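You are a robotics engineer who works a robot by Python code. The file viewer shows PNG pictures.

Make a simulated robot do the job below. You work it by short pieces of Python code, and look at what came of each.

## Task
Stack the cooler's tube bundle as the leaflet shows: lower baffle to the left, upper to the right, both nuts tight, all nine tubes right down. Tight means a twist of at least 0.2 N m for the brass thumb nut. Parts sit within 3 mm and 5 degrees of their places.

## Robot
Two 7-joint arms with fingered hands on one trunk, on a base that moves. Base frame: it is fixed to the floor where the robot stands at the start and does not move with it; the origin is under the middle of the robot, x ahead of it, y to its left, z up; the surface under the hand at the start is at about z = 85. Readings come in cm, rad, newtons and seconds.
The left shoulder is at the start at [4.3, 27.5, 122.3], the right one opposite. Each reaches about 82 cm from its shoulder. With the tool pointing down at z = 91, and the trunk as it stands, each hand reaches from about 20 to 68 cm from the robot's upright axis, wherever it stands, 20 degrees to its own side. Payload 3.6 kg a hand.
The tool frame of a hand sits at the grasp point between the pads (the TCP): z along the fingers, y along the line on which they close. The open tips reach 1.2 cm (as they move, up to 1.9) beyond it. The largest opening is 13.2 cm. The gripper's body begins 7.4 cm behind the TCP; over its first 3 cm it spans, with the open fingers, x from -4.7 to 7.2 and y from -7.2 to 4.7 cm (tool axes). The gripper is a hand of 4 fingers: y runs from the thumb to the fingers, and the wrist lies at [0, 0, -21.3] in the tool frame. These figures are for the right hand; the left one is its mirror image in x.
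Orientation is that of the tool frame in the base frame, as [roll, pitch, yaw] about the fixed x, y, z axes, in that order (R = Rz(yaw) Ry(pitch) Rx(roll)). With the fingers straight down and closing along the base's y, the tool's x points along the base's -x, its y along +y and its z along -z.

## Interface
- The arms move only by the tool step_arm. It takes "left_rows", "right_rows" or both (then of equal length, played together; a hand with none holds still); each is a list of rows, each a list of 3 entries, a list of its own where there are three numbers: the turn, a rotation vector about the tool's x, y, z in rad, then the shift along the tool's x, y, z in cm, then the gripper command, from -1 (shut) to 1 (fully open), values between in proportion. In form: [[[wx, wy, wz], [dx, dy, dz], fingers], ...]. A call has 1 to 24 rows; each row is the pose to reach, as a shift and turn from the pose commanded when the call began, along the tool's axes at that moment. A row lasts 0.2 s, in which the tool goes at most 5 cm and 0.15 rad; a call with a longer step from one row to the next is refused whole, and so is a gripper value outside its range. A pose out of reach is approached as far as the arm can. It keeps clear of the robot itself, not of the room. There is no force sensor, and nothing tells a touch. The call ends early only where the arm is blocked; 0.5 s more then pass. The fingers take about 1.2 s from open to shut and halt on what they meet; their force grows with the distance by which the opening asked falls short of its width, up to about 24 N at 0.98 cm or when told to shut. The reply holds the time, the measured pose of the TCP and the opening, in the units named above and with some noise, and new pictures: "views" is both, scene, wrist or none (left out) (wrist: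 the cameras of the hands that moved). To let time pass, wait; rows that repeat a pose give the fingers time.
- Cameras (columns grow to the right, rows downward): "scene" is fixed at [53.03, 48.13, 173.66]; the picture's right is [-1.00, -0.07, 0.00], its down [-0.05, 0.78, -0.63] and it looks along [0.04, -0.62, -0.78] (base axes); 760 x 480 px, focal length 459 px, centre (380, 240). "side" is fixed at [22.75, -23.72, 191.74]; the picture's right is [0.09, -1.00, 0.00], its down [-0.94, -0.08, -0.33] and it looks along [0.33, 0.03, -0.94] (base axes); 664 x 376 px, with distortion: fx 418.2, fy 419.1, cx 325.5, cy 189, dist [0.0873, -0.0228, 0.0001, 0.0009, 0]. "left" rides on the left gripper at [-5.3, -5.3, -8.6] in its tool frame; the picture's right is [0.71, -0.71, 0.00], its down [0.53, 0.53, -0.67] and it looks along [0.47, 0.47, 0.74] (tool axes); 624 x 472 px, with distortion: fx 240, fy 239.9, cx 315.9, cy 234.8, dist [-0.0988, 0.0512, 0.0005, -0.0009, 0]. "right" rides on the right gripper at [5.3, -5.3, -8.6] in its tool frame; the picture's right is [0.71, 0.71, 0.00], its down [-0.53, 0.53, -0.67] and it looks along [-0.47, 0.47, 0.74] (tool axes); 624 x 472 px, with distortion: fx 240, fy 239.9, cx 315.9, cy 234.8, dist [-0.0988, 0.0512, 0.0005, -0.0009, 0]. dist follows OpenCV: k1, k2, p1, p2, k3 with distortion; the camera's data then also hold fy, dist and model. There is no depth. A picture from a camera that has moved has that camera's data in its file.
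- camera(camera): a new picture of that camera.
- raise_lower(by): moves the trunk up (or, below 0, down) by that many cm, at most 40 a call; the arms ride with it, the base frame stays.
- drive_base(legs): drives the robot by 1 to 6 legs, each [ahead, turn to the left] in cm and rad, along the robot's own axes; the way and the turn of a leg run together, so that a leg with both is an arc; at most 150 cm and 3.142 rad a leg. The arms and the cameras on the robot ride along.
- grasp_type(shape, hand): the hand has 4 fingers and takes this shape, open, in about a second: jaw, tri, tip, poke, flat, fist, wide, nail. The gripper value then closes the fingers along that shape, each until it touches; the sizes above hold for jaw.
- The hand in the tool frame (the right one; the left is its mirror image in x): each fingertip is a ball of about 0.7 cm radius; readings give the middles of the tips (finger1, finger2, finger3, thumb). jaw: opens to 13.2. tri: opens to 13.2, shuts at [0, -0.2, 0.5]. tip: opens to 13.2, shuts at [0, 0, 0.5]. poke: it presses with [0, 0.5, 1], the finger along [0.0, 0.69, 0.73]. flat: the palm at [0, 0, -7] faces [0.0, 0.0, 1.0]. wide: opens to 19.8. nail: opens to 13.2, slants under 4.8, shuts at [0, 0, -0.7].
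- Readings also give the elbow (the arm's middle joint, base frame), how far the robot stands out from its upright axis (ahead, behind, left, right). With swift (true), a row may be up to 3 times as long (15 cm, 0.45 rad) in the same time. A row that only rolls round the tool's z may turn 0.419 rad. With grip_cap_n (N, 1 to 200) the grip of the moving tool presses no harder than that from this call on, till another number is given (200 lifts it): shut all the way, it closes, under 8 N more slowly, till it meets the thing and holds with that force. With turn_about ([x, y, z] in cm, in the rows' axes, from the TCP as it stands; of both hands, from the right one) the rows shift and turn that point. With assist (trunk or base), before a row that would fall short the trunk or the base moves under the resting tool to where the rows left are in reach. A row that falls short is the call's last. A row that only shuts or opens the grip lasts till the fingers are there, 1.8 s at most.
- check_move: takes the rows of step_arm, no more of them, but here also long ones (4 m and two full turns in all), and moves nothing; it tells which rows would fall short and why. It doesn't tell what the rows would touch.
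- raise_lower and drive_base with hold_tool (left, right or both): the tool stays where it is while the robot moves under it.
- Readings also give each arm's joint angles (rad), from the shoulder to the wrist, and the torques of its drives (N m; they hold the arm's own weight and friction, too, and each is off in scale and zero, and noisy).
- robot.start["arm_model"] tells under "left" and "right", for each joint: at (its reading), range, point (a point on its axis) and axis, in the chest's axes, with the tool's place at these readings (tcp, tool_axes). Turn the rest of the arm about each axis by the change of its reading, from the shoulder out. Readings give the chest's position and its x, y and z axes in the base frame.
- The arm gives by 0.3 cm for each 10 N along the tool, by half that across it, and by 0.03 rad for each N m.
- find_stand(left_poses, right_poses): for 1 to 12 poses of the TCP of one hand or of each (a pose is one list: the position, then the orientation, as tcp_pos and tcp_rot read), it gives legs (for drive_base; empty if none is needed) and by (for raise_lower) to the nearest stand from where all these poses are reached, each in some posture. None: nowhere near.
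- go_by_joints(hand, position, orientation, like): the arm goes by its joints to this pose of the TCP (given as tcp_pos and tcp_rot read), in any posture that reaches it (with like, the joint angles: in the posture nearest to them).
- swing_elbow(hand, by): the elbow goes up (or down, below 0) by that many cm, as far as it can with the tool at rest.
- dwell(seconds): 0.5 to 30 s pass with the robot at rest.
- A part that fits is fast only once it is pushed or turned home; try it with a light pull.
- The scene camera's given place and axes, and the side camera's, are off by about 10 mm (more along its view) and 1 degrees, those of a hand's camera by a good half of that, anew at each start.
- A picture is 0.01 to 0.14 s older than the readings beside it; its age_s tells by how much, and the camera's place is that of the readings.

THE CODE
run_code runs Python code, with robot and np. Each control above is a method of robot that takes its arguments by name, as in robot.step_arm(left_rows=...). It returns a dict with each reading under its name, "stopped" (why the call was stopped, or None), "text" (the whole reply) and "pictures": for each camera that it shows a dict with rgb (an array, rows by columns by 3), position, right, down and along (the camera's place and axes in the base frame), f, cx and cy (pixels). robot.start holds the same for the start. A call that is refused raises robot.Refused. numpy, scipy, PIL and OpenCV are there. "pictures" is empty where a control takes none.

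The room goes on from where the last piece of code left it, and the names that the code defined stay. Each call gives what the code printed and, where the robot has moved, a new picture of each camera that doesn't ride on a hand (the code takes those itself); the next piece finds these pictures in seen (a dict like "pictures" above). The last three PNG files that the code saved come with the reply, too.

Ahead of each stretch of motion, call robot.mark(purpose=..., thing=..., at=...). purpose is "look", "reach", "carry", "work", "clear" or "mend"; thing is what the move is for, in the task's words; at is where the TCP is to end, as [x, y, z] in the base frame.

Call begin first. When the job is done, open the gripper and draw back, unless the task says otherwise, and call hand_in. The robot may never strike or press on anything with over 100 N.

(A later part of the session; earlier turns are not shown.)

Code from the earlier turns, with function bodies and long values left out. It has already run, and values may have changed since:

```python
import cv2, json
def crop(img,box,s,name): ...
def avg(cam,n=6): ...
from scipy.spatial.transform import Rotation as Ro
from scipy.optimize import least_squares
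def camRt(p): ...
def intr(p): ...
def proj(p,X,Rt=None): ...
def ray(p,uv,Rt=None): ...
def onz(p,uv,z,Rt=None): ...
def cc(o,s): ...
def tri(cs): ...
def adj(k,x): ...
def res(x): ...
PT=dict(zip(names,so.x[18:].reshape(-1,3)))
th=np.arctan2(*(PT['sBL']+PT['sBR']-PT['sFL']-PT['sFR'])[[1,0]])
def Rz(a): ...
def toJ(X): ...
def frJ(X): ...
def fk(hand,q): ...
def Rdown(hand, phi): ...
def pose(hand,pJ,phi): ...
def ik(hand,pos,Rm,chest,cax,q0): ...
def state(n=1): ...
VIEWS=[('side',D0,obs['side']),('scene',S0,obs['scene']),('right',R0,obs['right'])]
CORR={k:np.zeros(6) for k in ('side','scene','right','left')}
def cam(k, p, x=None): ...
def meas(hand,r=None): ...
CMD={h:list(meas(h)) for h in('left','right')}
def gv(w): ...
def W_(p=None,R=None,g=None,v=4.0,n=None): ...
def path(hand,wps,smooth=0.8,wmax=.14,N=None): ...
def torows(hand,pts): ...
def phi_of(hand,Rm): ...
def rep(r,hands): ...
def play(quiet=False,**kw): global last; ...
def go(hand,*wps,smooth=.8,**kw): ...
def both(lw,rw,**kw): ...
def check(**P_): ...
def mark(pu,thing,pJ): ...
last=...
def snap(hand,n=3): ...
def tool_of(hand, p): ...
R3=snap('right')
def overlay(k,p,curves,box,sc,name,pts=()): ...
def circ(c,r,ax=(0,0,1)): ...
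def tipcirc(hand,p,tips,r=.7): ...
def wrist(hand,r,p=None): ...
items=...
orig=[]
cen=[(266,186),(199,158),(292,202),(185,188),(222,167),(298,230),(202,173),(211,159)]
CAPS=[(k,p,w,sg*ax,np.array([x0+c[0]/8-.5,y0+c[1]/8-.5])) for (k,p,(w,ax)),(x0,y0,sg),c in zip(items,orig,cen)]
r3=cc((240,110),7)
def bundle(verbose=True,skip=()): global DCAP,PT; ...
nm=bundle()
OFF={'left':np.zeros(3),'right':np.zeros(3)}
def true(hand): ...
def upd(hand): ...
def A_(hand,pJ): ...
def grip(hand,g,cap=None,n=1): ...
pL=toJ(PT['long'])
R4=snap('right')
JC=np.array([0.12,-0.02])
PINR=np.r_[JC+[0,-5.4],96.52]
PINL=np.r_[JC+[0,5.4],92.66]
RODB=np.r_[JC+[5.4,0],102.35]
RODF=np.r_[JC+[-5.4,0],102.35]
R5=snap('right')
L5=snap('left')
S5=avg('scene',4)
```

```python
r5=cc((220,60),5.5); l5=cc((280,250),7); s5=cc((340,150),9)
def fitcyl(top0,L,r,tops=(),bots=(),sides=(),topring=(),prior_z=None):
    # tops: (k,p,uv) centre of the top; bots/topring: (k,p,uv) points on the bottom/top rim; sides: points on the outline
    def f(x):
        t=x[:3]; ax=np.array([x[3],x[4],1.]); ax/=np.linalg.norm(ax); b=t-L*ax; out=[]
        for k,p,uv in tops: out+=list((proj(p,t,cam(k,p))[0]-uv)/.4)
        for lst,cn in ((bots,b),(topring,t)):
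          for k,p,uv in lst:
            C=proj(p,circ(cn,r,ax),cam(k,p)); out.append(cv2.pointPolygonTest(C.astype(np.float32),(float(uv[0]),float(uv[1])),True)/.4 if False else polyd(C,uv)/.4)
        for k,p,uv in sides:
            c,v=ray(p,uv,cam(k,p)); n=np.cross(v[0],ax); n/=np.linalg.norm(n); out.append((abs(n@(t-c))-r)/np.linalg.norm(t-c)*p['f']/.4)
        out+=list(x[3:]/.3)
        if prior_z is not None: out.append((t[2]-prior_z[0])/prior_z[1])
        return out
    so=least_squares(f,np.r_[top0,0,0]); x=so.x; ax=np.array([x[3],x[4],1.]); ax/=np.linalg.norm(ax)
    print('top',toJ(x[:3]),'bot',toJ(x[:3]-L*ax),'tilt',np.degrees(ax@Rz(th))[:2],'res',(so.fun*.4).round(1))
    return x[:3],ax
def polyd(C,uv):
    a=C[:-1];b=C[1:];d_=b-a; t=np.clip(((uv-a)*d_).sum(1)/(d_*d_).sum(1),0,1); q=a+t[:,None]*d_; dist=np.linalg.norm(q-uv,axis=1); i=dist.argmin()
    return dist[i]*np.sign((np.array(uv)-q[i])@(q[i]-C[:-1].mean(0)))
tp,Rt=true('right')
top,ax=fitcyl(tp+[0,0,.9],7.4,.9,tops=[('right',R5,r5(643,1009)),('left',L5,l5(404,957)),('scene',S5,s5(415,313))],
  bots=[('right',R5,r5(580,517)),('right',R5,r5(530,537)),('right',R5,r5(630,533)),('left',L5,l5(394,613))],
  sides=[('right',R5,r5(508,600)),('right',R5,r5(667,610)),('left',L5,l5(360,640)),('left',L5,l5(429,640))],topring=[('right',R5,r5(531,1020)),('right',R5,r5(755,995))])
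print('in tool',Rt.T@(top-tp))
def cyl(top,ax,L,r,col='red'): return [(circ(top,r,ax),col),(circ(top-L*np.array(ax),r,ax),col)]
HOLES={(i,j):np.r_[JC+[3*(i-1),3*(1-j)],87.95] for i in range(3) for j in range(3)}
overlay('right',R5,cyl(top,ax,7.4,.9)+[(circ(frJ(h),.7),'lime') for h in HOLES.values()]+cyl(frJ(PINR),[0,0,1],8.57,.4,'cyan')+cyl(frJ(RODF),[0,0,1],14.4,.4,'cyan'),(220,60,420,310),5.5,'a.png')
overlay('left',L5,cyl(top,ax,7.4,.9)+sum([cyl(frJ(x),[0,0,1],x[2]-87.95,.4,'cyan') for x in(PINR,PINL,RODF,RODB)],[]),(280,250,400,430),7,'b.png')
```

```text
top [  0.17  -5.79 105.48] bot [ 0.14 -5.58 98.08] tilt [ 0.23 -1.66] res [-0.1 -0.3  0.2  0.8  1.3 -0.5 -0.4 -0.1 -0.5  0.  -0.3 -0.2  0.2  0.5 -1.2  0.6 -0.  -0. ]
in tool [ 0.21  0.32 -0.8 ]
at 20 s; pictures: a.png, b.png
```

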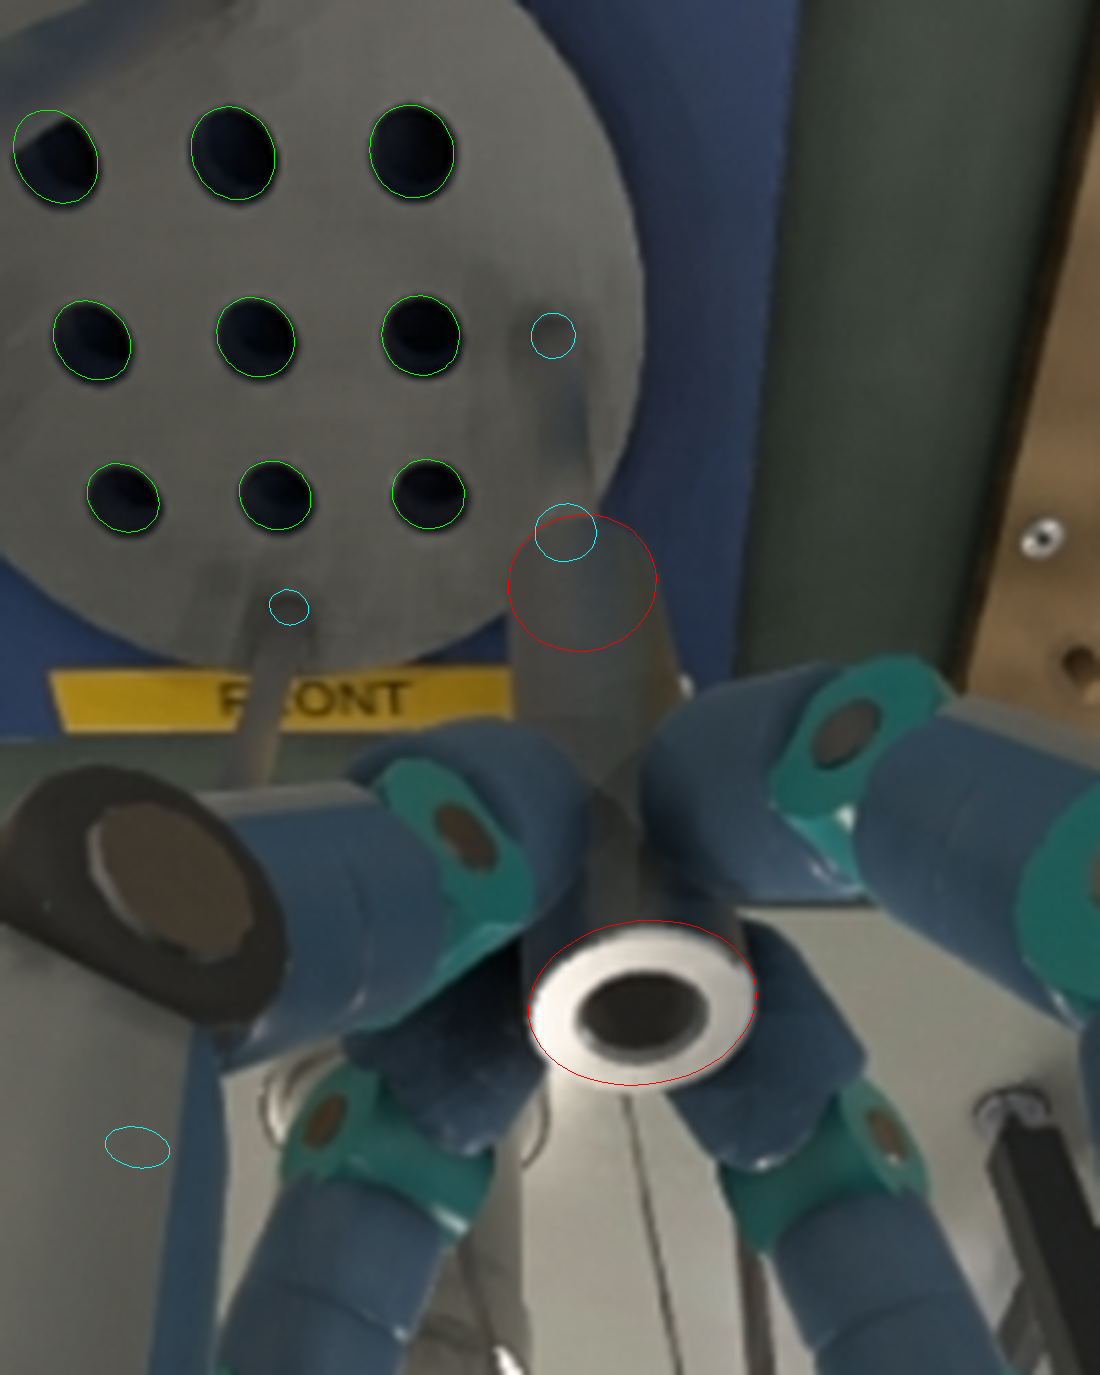

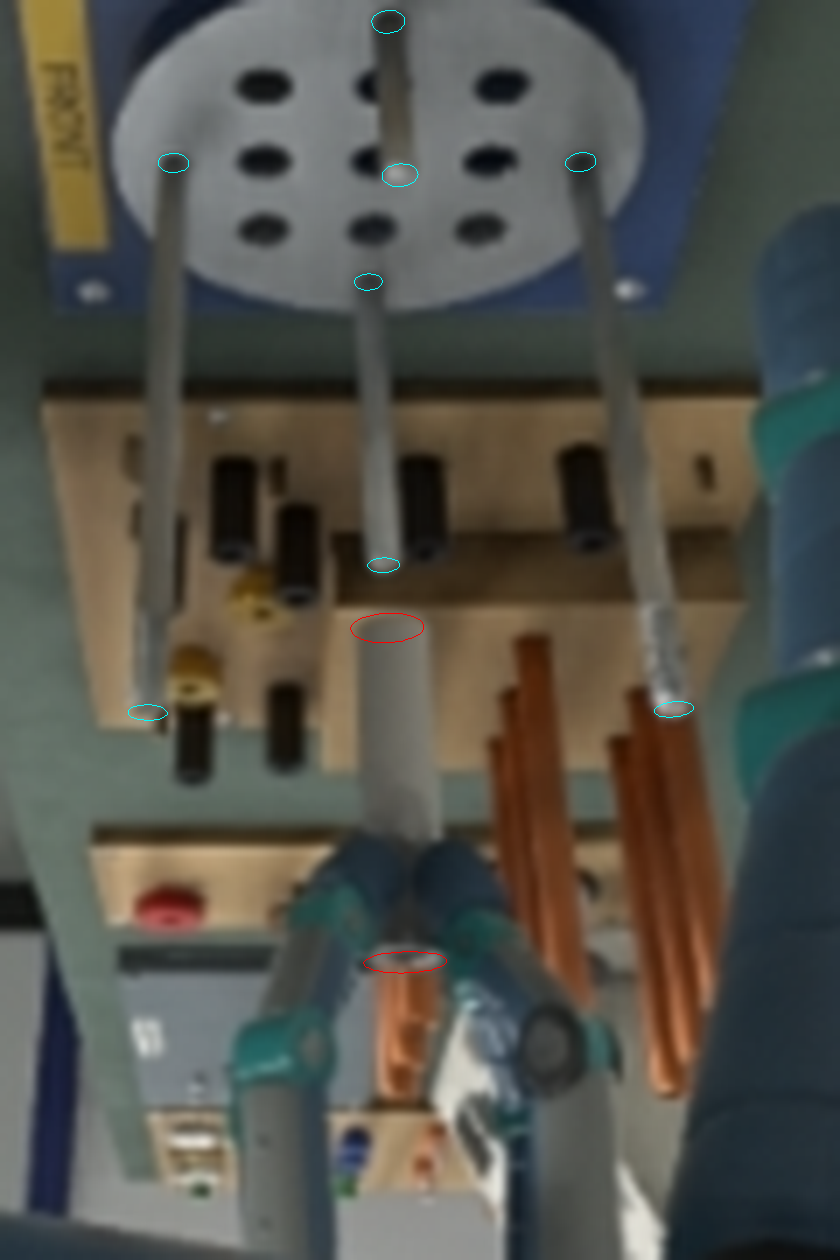

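```python
def alignrot(ax):
    v=np.cross(ax,[0,0,1]); return Ro.from_rotvec(v/max(np.linalg.norm(v),1e-9)*np.arcsin(min(1,np.linalg.norm(v)))).as_matrix()
def mover(hand,feat,dR):
    # returns f(target in jig frame) -> commanded position that brings the held feature there, and the commanded turn
    tp,Rt=true(hand); p0,R0_=CMD[hand]; p0=p0.copy(); arm=dR@(feat-tp)
    return (lambda tJ:p0+(frJ(tJ)-arm-tp)), dR@R0_
bot=top-7.4*ax+Rz(th)@[0.08,0,0]
f_,Rn=mover('right',bot,alignrot(ax))
mark('carry','long spacer',[PINR[0],PINR[1],94.6])
go('right',W_(f_([*PINR[:2],97.2]),Rn,n=2),W_(f_([*PINR[:2],95.0]),v=.6))
upd('right')
R6=snap('right'); L6=snap('left')
crop(R6['rgb'],(220,60,420,310),4,'a.png'); crop(L6['rgb'],(280,250,400,430),6,'b.png')
```

```text
right t 22.5 J [  0.24  -5.1  101.39] phi 0.3 err [ 0.06 -0.    0.03] [0.13 0.3  0.28] w 1.23 q [1.618, 0.599, -1.353, 1.669, -1.468, 1.525, 0.593] elb [ -8. -32. 124.]
right true [ -0.    -5.14 101.54] off [-0.19 -0.05  0.19] rot [0.16 0.31 0.18]
at 22 s; pictures: scene, side, a.png, b.png
```

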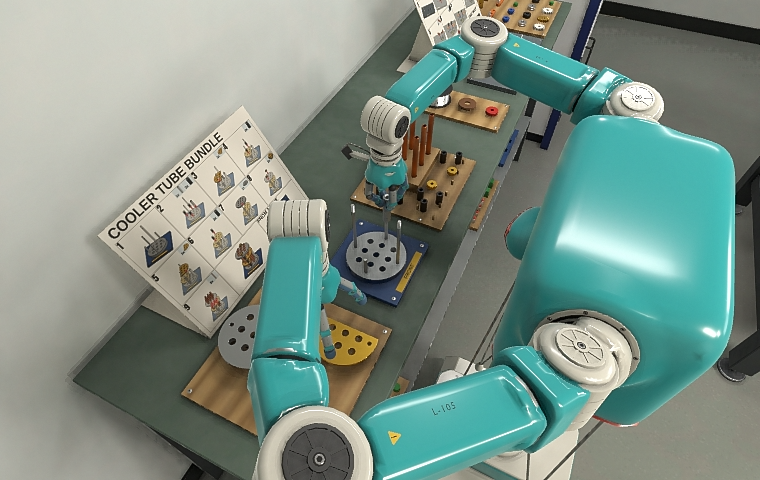

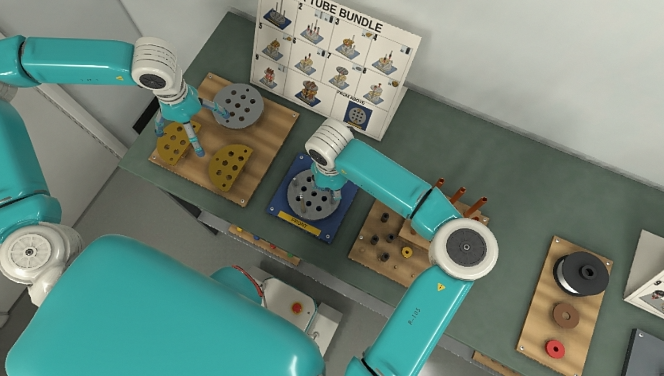

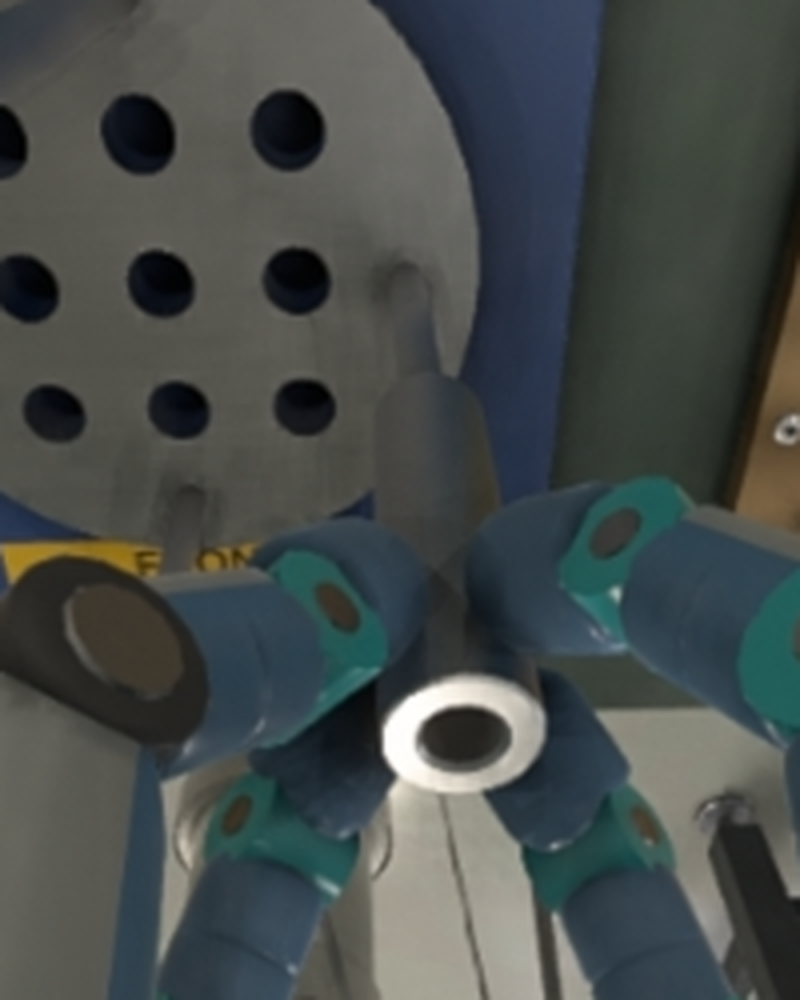

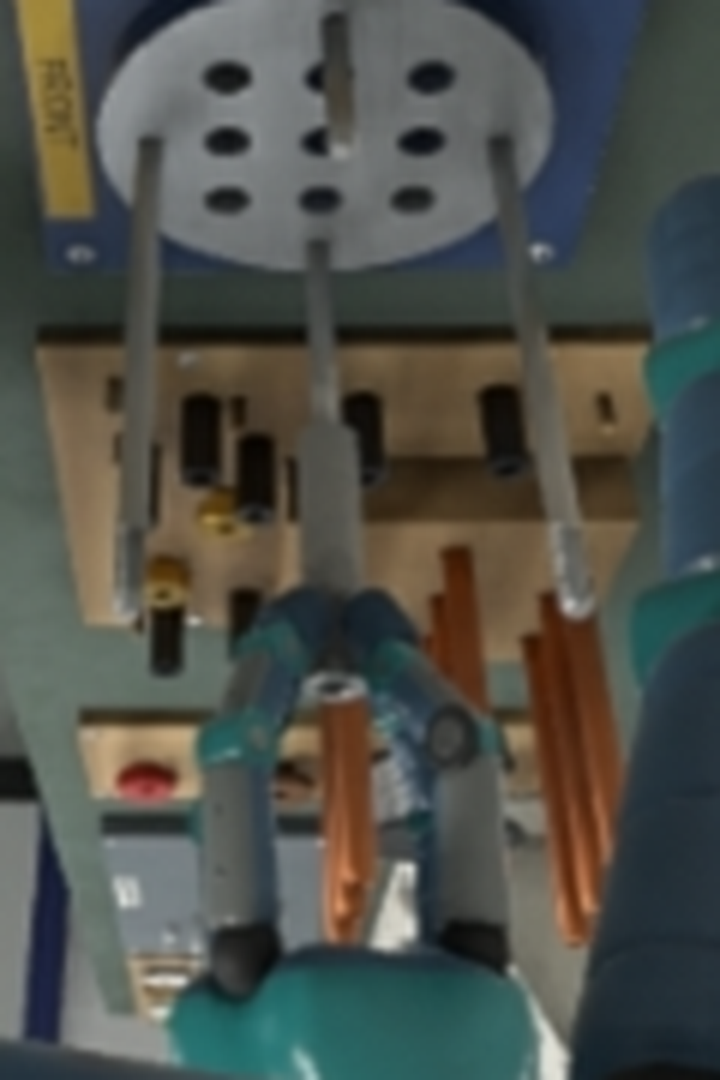

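```python
go('right',W_(f_([*PINR[:2],89.0]),v=2),W_(f_([*PINR[:2],88.0]),v=.7))
upd('right')
mark('clear','long spacer',[PINR[0],PINR[1],99.5])
grip('right',gv(3.4))
p1=toJ(PT['sp1']); OFF['right']=Rz(th)@[-.17,0,.17]
mark('reach','short spacer 1',[p1[0],p1[1],89.0])
go('right',W_(CMD['right'][0]+[0,0,4.5],v=2.5),W_(A_('right',[2,-8.5,100]),Rdown('right',0),v=3),W_(A_('right',[p1[0],p1[1],95]),v=4),W_(A_('right',[p1[0],p1[1],91.5]),v=2))
upd('right')
R7=snap('right'); L7=snap('left')
overlay('right',R7,tipcirc('right',R7,last['right_fingertips'])+cyl(PT['sp1'],[0,0,1],3.4,.9)+cyl(PT['sp2'],[0,0,1],3.4,.9)+cyl(PT['sp3'],[0,0,1],3.4,.9)+cyl(PT['sp4'],[0,0,1],3.4,.9),(220,100,420,350),5,'a.png')
overlay('left',L7,cyl(frJ([*PINR[:2],95.35]),[0,0,1],7.4,.9),(280,240,400,400),6,'b.png')
```

```text
right t 24.4 J [ 0.3  -5.02 94.31] phi 0.3 err [ 0.12  0.08 -0.05] [0.13 0.3  0.28] w 1.3 q [1.511, 0.553, -1.431, 1.651, -1.587, 1.428, 0.599] elb [ -8. -32. 121.]
right true [ 0.18 -5.16 94.37] off [-0.01 -0.06  0.02] rot [0.14 0.23 0.14]
right t 25.7 J [ 0.1  -5.06 94.2 ] phi 0.3 err [-0.08  0.04 -0.16] [0.13 0.3  0.28] w 3.4 q [1.51, 0.553, -1.431, 1.651, -1.587, 1.428, 0.6] elb [ -8. -32. 121.]
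tips [[2.42, -0.05, 0.5], [-0.03, 2.38, 0.57], [-2.27, -0.05, 0.45], [0.01, -2.35, 0.47]]
right t 28.0 J [  8.28 -18.54  91.38] phi 0.2 err [-0.14  0.03  0.05] [-0.06  0.23  0.18] w 3.41 q [1.372, 0.784, -1.414, 1.468, -1.592, 1.361, 0.159] elb [-11. -40. 119.]
right true [  8.02 -18.57  91.36] off [-0.4  -0.    0.03] rot [-0.04  0.12  0.19]
at 28 s; pictures: scene, side, a.png, b.png
```

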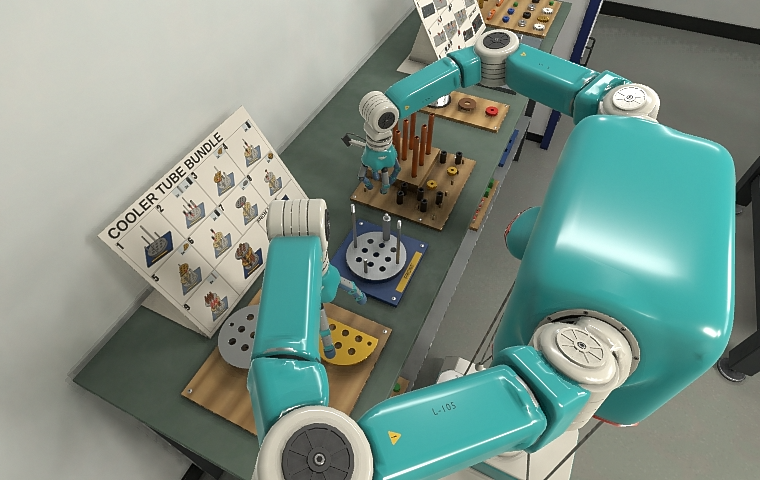

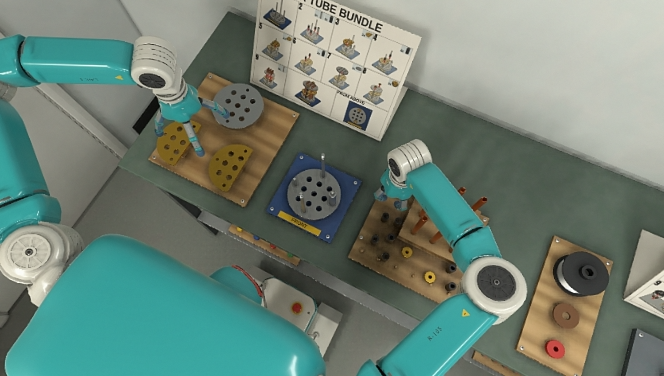

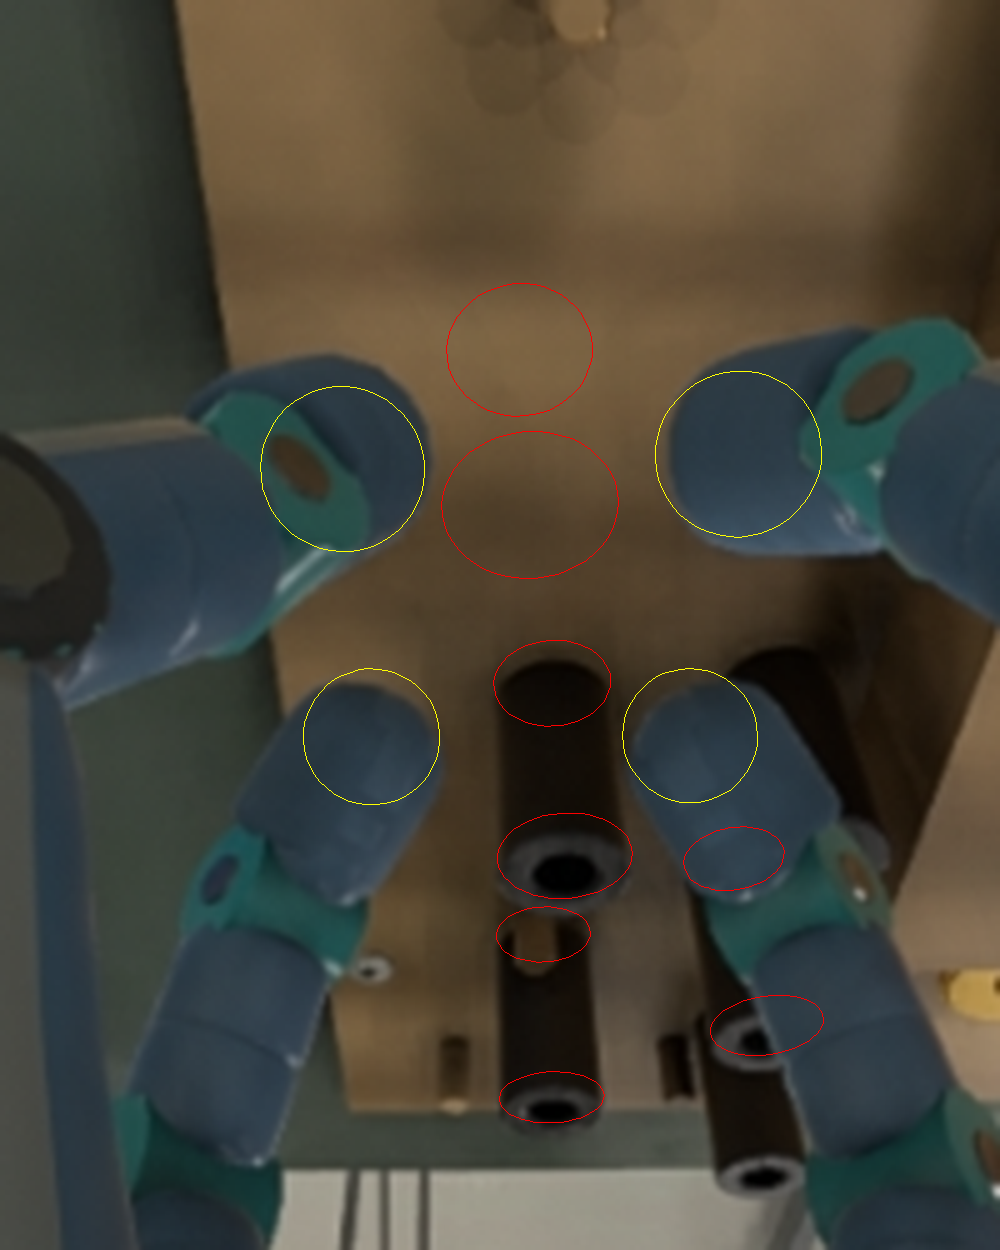

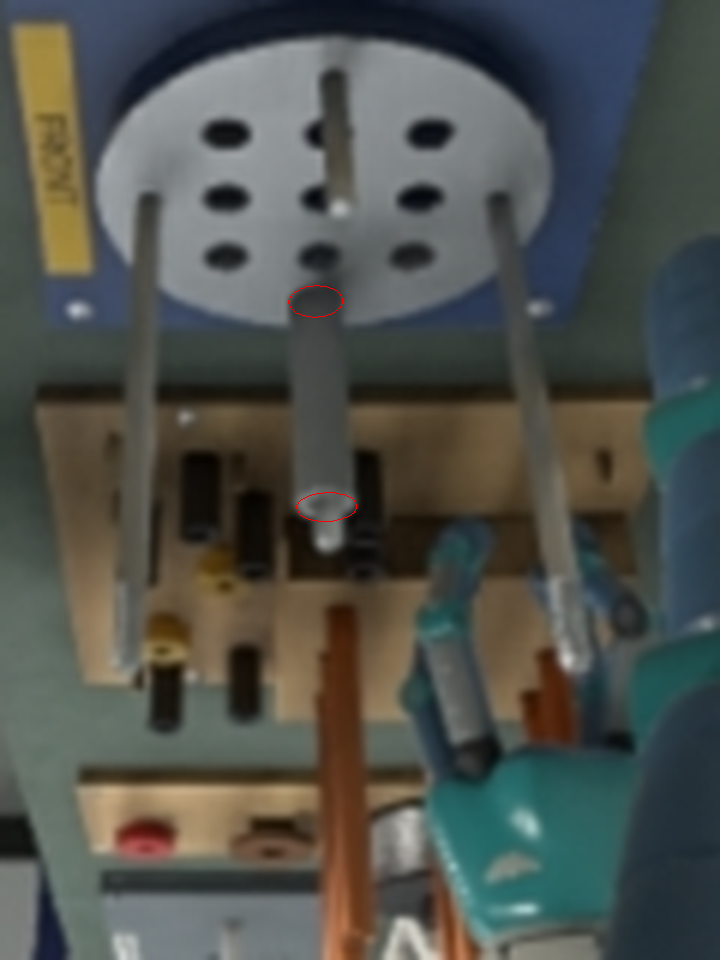

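```python
S7=avg('scene',6); D7=avg('side',6)
crop(S7['rgb'],(345,130,485,240),9,'a.png'); crop(D7['rgb'],(340,160,500,320),7,'b.png'); crop(R7['rgb'],(270,200,450,350),7,'c.png')
p=robot.camera(camera='right')['pictures']['right']; print(toJ(tool_of('right',p)[0]),p['age_s'])
```

```text
[  8.02 -18.57  91.36] 0.036
at 28 s; pictures: a.png, b.png, c.png
```

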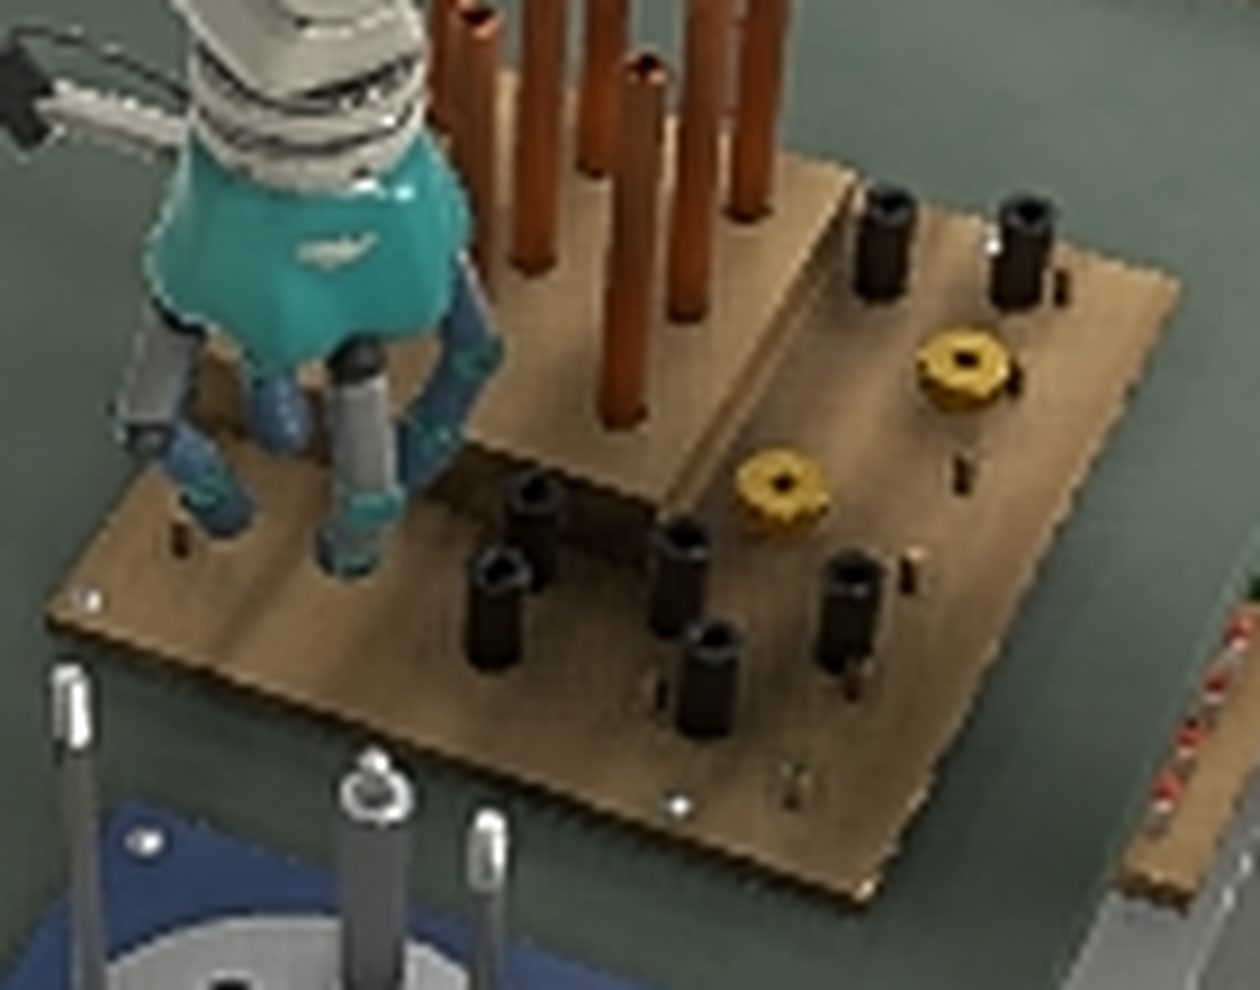

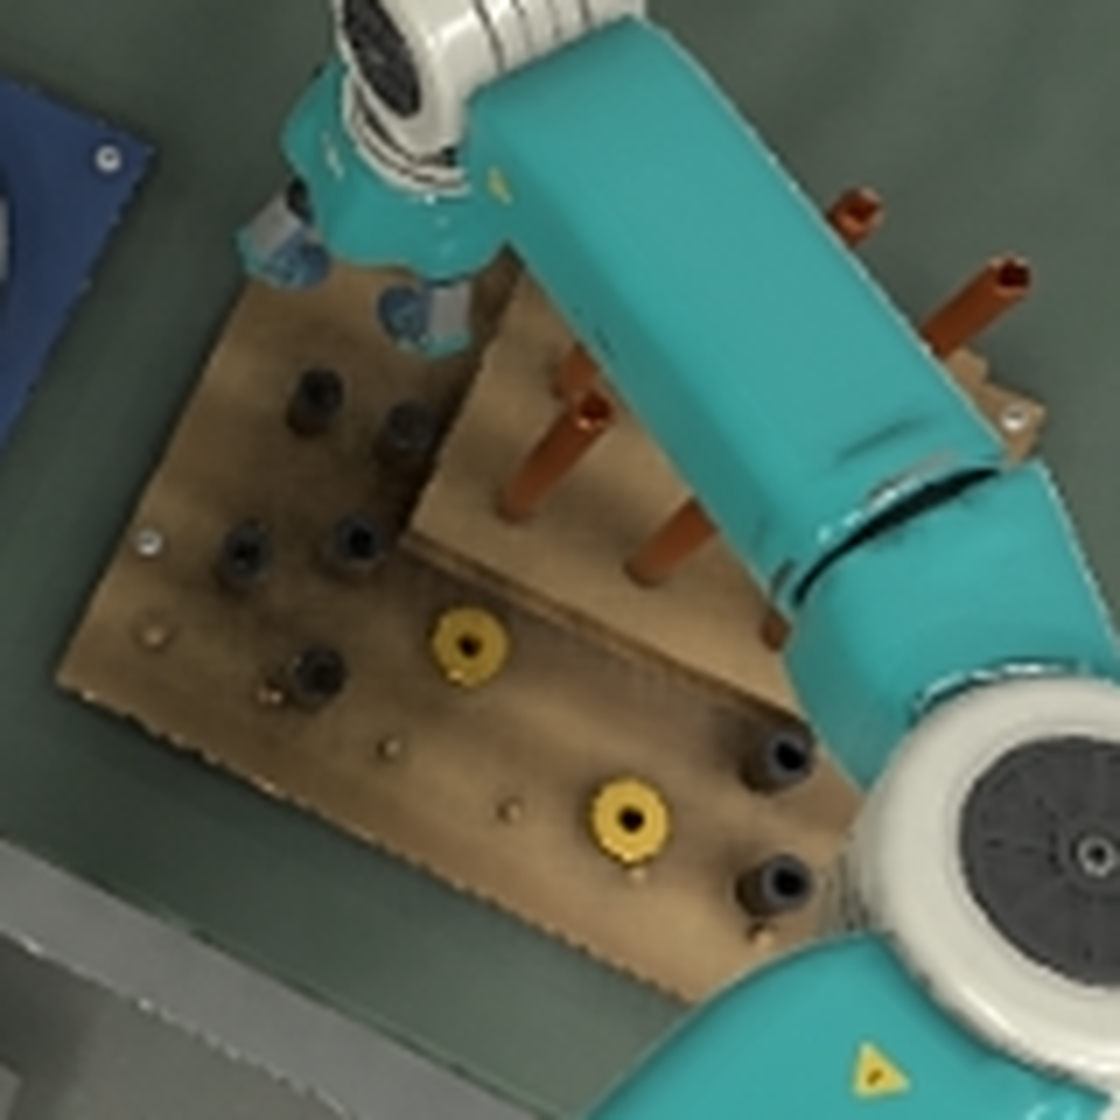

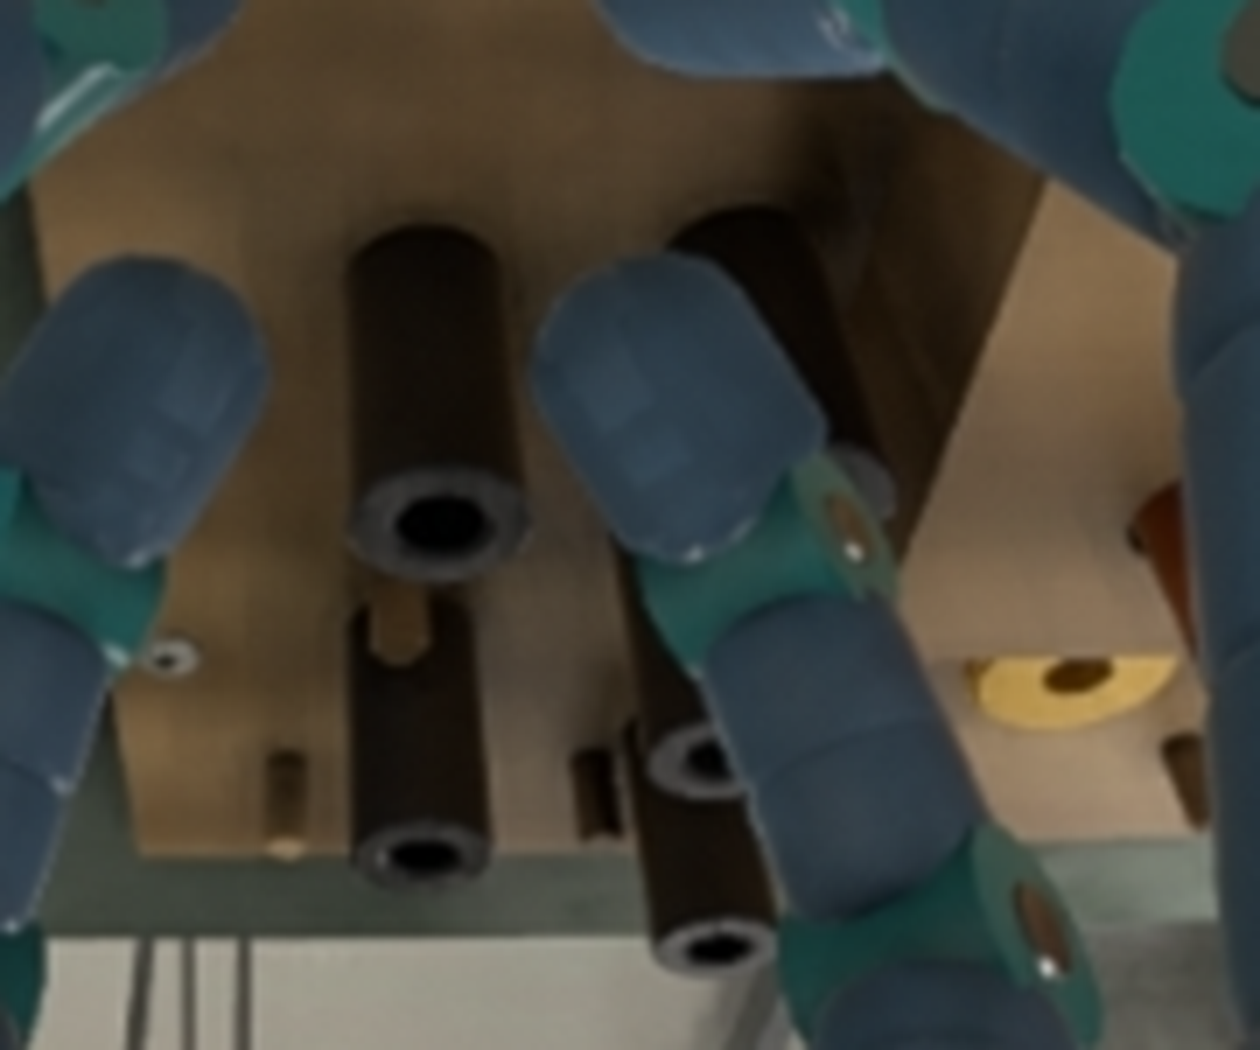

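```python
r7=cc((270,200),7); s7=cc((345,130),9); d7=cc((340,160),7)
SP1=tri([ray(S7,s7(535,491),cam('scene',S7)),ray(D7,d7(410,425),cam('side',D7))]); print('sp1',toJ(SP1), toJ(onz(S7,s7(535,491),89.43,cam('scene',S7))),toJ(onz(D7,d7(410,425),89.43,cam('side',D7))))
for n,uv in dict(sp2=s7(500,570),sp3=s7(683,538),sp4=s7(712,637),sp5=s7(854,572),sp6=s7(888,207),sp7=s7(1027,213)).items(): print(n,toJ(onz(S7,uv,89.43,cam('scene',S7)))[0]-toJ(PT[n]))
def pnp(k,p,o,sp=.15,sr=.003,pts=None):
    pts=pts or PT; X=np.array([pts[n] for n in o]); uv=np.array([o[n] for n in o]); Rm,c=cam(k,p)
    def f(x): return np.r_[(proj(p,X,(Rm@Ro.from_rotvec(x[3:]).as_matrix().T,c+x[:3]))-uv).ravel()/.35,x[:3]/sp,x[3:]/sr]
    so=least_squares(f,np.zeros(6),loss='soft_l1'); x=so.x
    print('pnp shift',x[:3]@Rz(th),'rot',np.degrees(x[3:]@Rz(th)),'rms',np.sqrt((so.fun[:-6]**2).mean()).round(2)*.35)
    q=dict(p); Rw=Ro.from_rotvec(x[3:]).as_matrix()
    for a in('right','down','along'): q[a]=Rw@p[a]
    q['position']=p['position']+x[:3]; return q
R7c=pnp('right',R7,dict(sp2=r7(441,523),sp4=r7(421,855),sp5=r7(716,946),wFL=r7(168,659),sp3=r7(712,760),nut1=r7(1077,676)))
print(toJ(tool_of('right',R7c)[0]),toJ(CMD['right'][0]))
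ob5=dict(h21=r5(234,156),h22=r5(413,153),h10=r5(93,343),h11=r5(257,339),h12=r5(423,337),h00=r5(124,501),h01=r5(276,498),h02=r5(430,496),wFL=r5(1042,538))
R5c=pnp('right',R5,ob5); print(toJ(tool_of('right',R5c)[0]))
r6=cc((220,60),4)
ob6=dict(h21=r6(138,134),h22=r6(289,130),h11=r6(161,283),h12=r6(297,280),h00=r6(54,413),h01=r6(179,410),h02=r6(305,407),wFL=r6(789,430))
R6c=pnp('right',R6,ob6); print(toJ(tool_of('right',R6c)[0]))
```

```text
sp1 [  2.97 -22.53  89.4 ] [[  2.93 -22.49  89.43]] [[  3.   -22.53  89.43]]
sp2 [-0.11  0.01 -0.  ]
sp3 [ 0.01  0.06 -0.01]
sp4 [ 0.06 -0.05  0.  ]
sp5 [ 0.08 -0.06  0.01]
sp6 [-0.02  0.3   0.01]
sp7 [0.03 0.16 0.  ]
pnp shift [ 0.1  -0.04 -0.19] rot [ 0.17  0.   -0.02] rms 0.574
[  8.12 -18.58  91.17] [  8.42 -18.56  91.33]
pnp shift [-0.02  0.03 -0.12] rot [ 0.05 -0.02 -0.06] rms 0.105
[  0.23  -5.38 104.56]
pnp shift [ 0.03  0.1  -0.22] rot [ 0.04 -0.05 -0.03] rms 0.161
[  0.04  -5.03 101.32]
at 28 s; pictures: none, as the robot has not moved
```

```python
from scipy.ndimage import map_coordinates
from scipy.optimize import minimize
def gray(p): return p['rgb'].astype(float).mean(2)
def samp(G,k,p,X):
    uv=proj(p,X.reshape(-1,3),cam(k,p)); return map_coordinates(G,[uv[:,1],uv[:,0]],order=1,mode='nearest').reshape(X.shape[:-1])
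def ringfit(k,p,X,rs,search=.5,ax=(0,0,1),G=None,dl=.07,angs=None):
    # rs: list of (radius, sign): sign +1 = brighter outside
    G=np.log(gray(p)+12) if G is None else G; ax=np.array(ax,float); a=np.cross([0,1,0],ax); a/=np.linalg.norm(a); b=np.cross(ax,a)
    t=np.linspace(0,2*np.pi,48,endpoint=False) if angs is None else angs; dirs=np.cos(t)[:,None]*a+np.sin(t)[:,None]*b
    def sc(dd):
        c=X+dd[:,0,None]*a+dd[:,1,None]*b; s_=0
        for r,sg in rs:
            df=sg*(samp(G,k,p,c[:,None]+(r+dl)*dirs)-samp(G,k,p,c[:,None]+(r-dl)*dirs)); s_=s_+np.tanh(df/.5).mean(1)
        return s_
    best=np.zeros(2)
    for w,n in((search,21),(search/8,11),(search/40,7)):
        g=np.linspace(-w,w,n); dd=best+np.array(np.meshgrid(g,g)).reshape(2,-1).T; s_=sc(dd); best=dd[s_.argmax()]
    return X+best[0]*a+best[1]*b,s_.max()
def est(hand,p=None):
    # hand's place: mean of the camera's pose, the TCP reading and the command
    p=p or snap(hand); tp,Rt=tool_of(hand,p); b=BIAS[hand]
    m=(tp+(meas(hand)[0]+b)+(CMD[hand][0]+b))/3; q=dict(p); q['position']=p['position']+(m-tp); return q,m,Rt
BIAS={'right':Rz(th)@[-.15,0,0],'left':np.zeros(3)}
OFF['right']=BIAS['right'].copy()
p2=toJ(PT['sp2'])
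mark('reach','short spacer 1',[p2[0],p2[1],89.0])
go('right',W_(A_('right',[p2[0],p2[1],91.5]),v=2.5))
R8,m,Rt=est('right')
X,s_=ringfit('right',R8,PT['sp2'],[(.5,1)]); print(toJ(X),s_,'hand',toJ(m))
overlay('right',R8,tipcirc('right',R8,last['right_fingertips'])+cyl(X,[0,0,1],3.4,.9)+cyl(SP1,[0,0,1],3.4,.9)+cyl(PT['sp3'],[0,0,1],3.4,.9)+cyl(PT['sp4'],[0,0,1],3.4,.9)+cyl(PT['sp5'],[0,0,1],3.4,.9),(220,100,420,350),5,'a.png')
```

```text
right t 29.2 J [  2.84 -19.24  91.59] phi 0.2 err [ 0.03 -0.06  0.09] [-0.06  0.06  0.18] w 3.41 q [1.347, 0.906, -1.419, 1.751, -1.632, 1.349, 0.325] elb [-12. -43. 120.]
[  2.57 -19.21  89.43] 0.9226008493725141 hand [  2.67 -19.22  91.55]
at 29 s; pictures: scene, side, a.png
```

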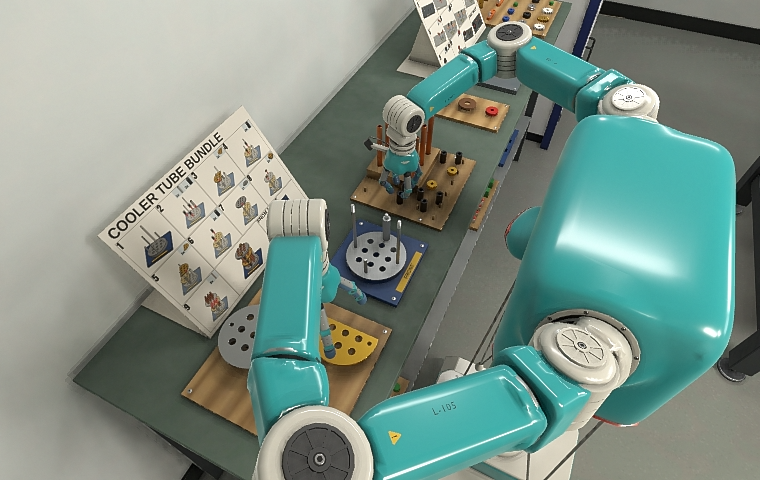

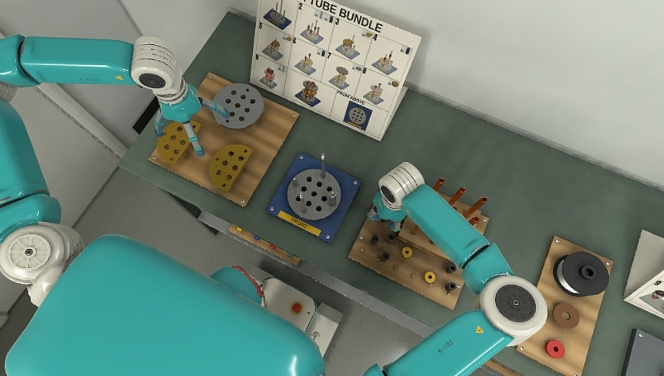

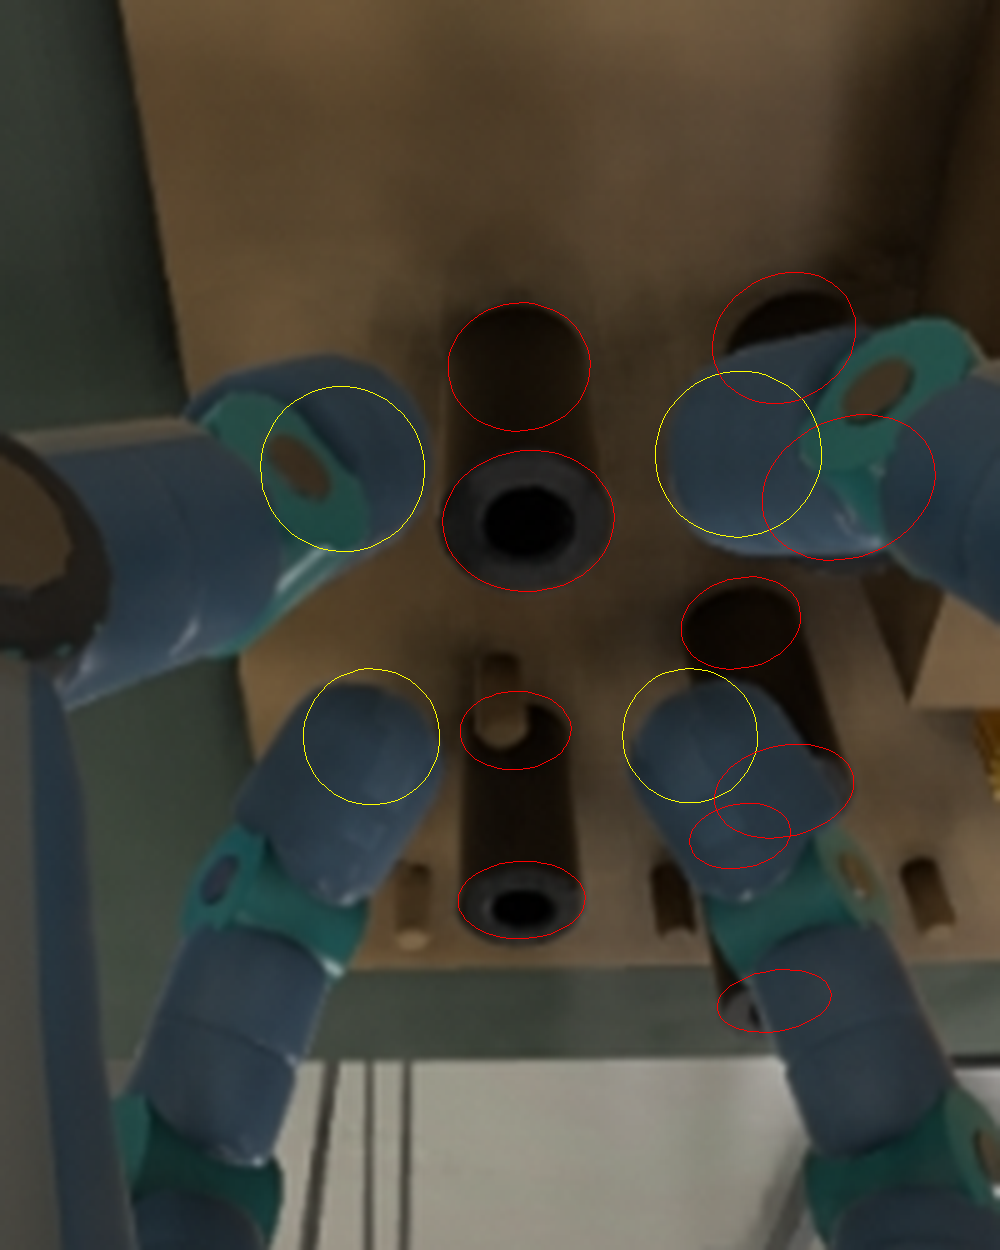

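```python
go('right',W_(A_('right',[2.63,-19.2,89.2]),v=1.2))
grip('right',gv(1.3),200)
R9,m,Rt=est('right')
overlay('right',R9,tipcirc('right',R9,last['right_fingertips'])+cyl(frJ([2.63,-19.2,89.55]),[0,0,1],3.4,.9),(240,130,410,310),6,'a.png')
```

```text
right t 30.2 J [  2.81 -19.08  89.34] phi 0.2 err [0.03 0.12 0.14] [-0.06  0.23  0.18] w 3.41 q [1.312, 0.881, -1.438, 1.728, -1.667, 1.318, 0.325] elb [-12. -43. 119.]
right t 31.7 J [  2.81 -19.13  89.32] phi 0.2 err [0.03 0.07 0.12] [-0.06  0.23  0.18] w 1.94 q [1.312, 0.883, -1.438, 1.73, -1.669, 1.318, 0.325] elb [-12. -43. 119.]
tips [[1.22, 0.0, 0.35], [-0.03, 1.23, 0.25], [-1.3, 0.02, 0.28], [-0.03, -1.23, 0.26]]
at 32 s; pictures: scene, side, a.png
```

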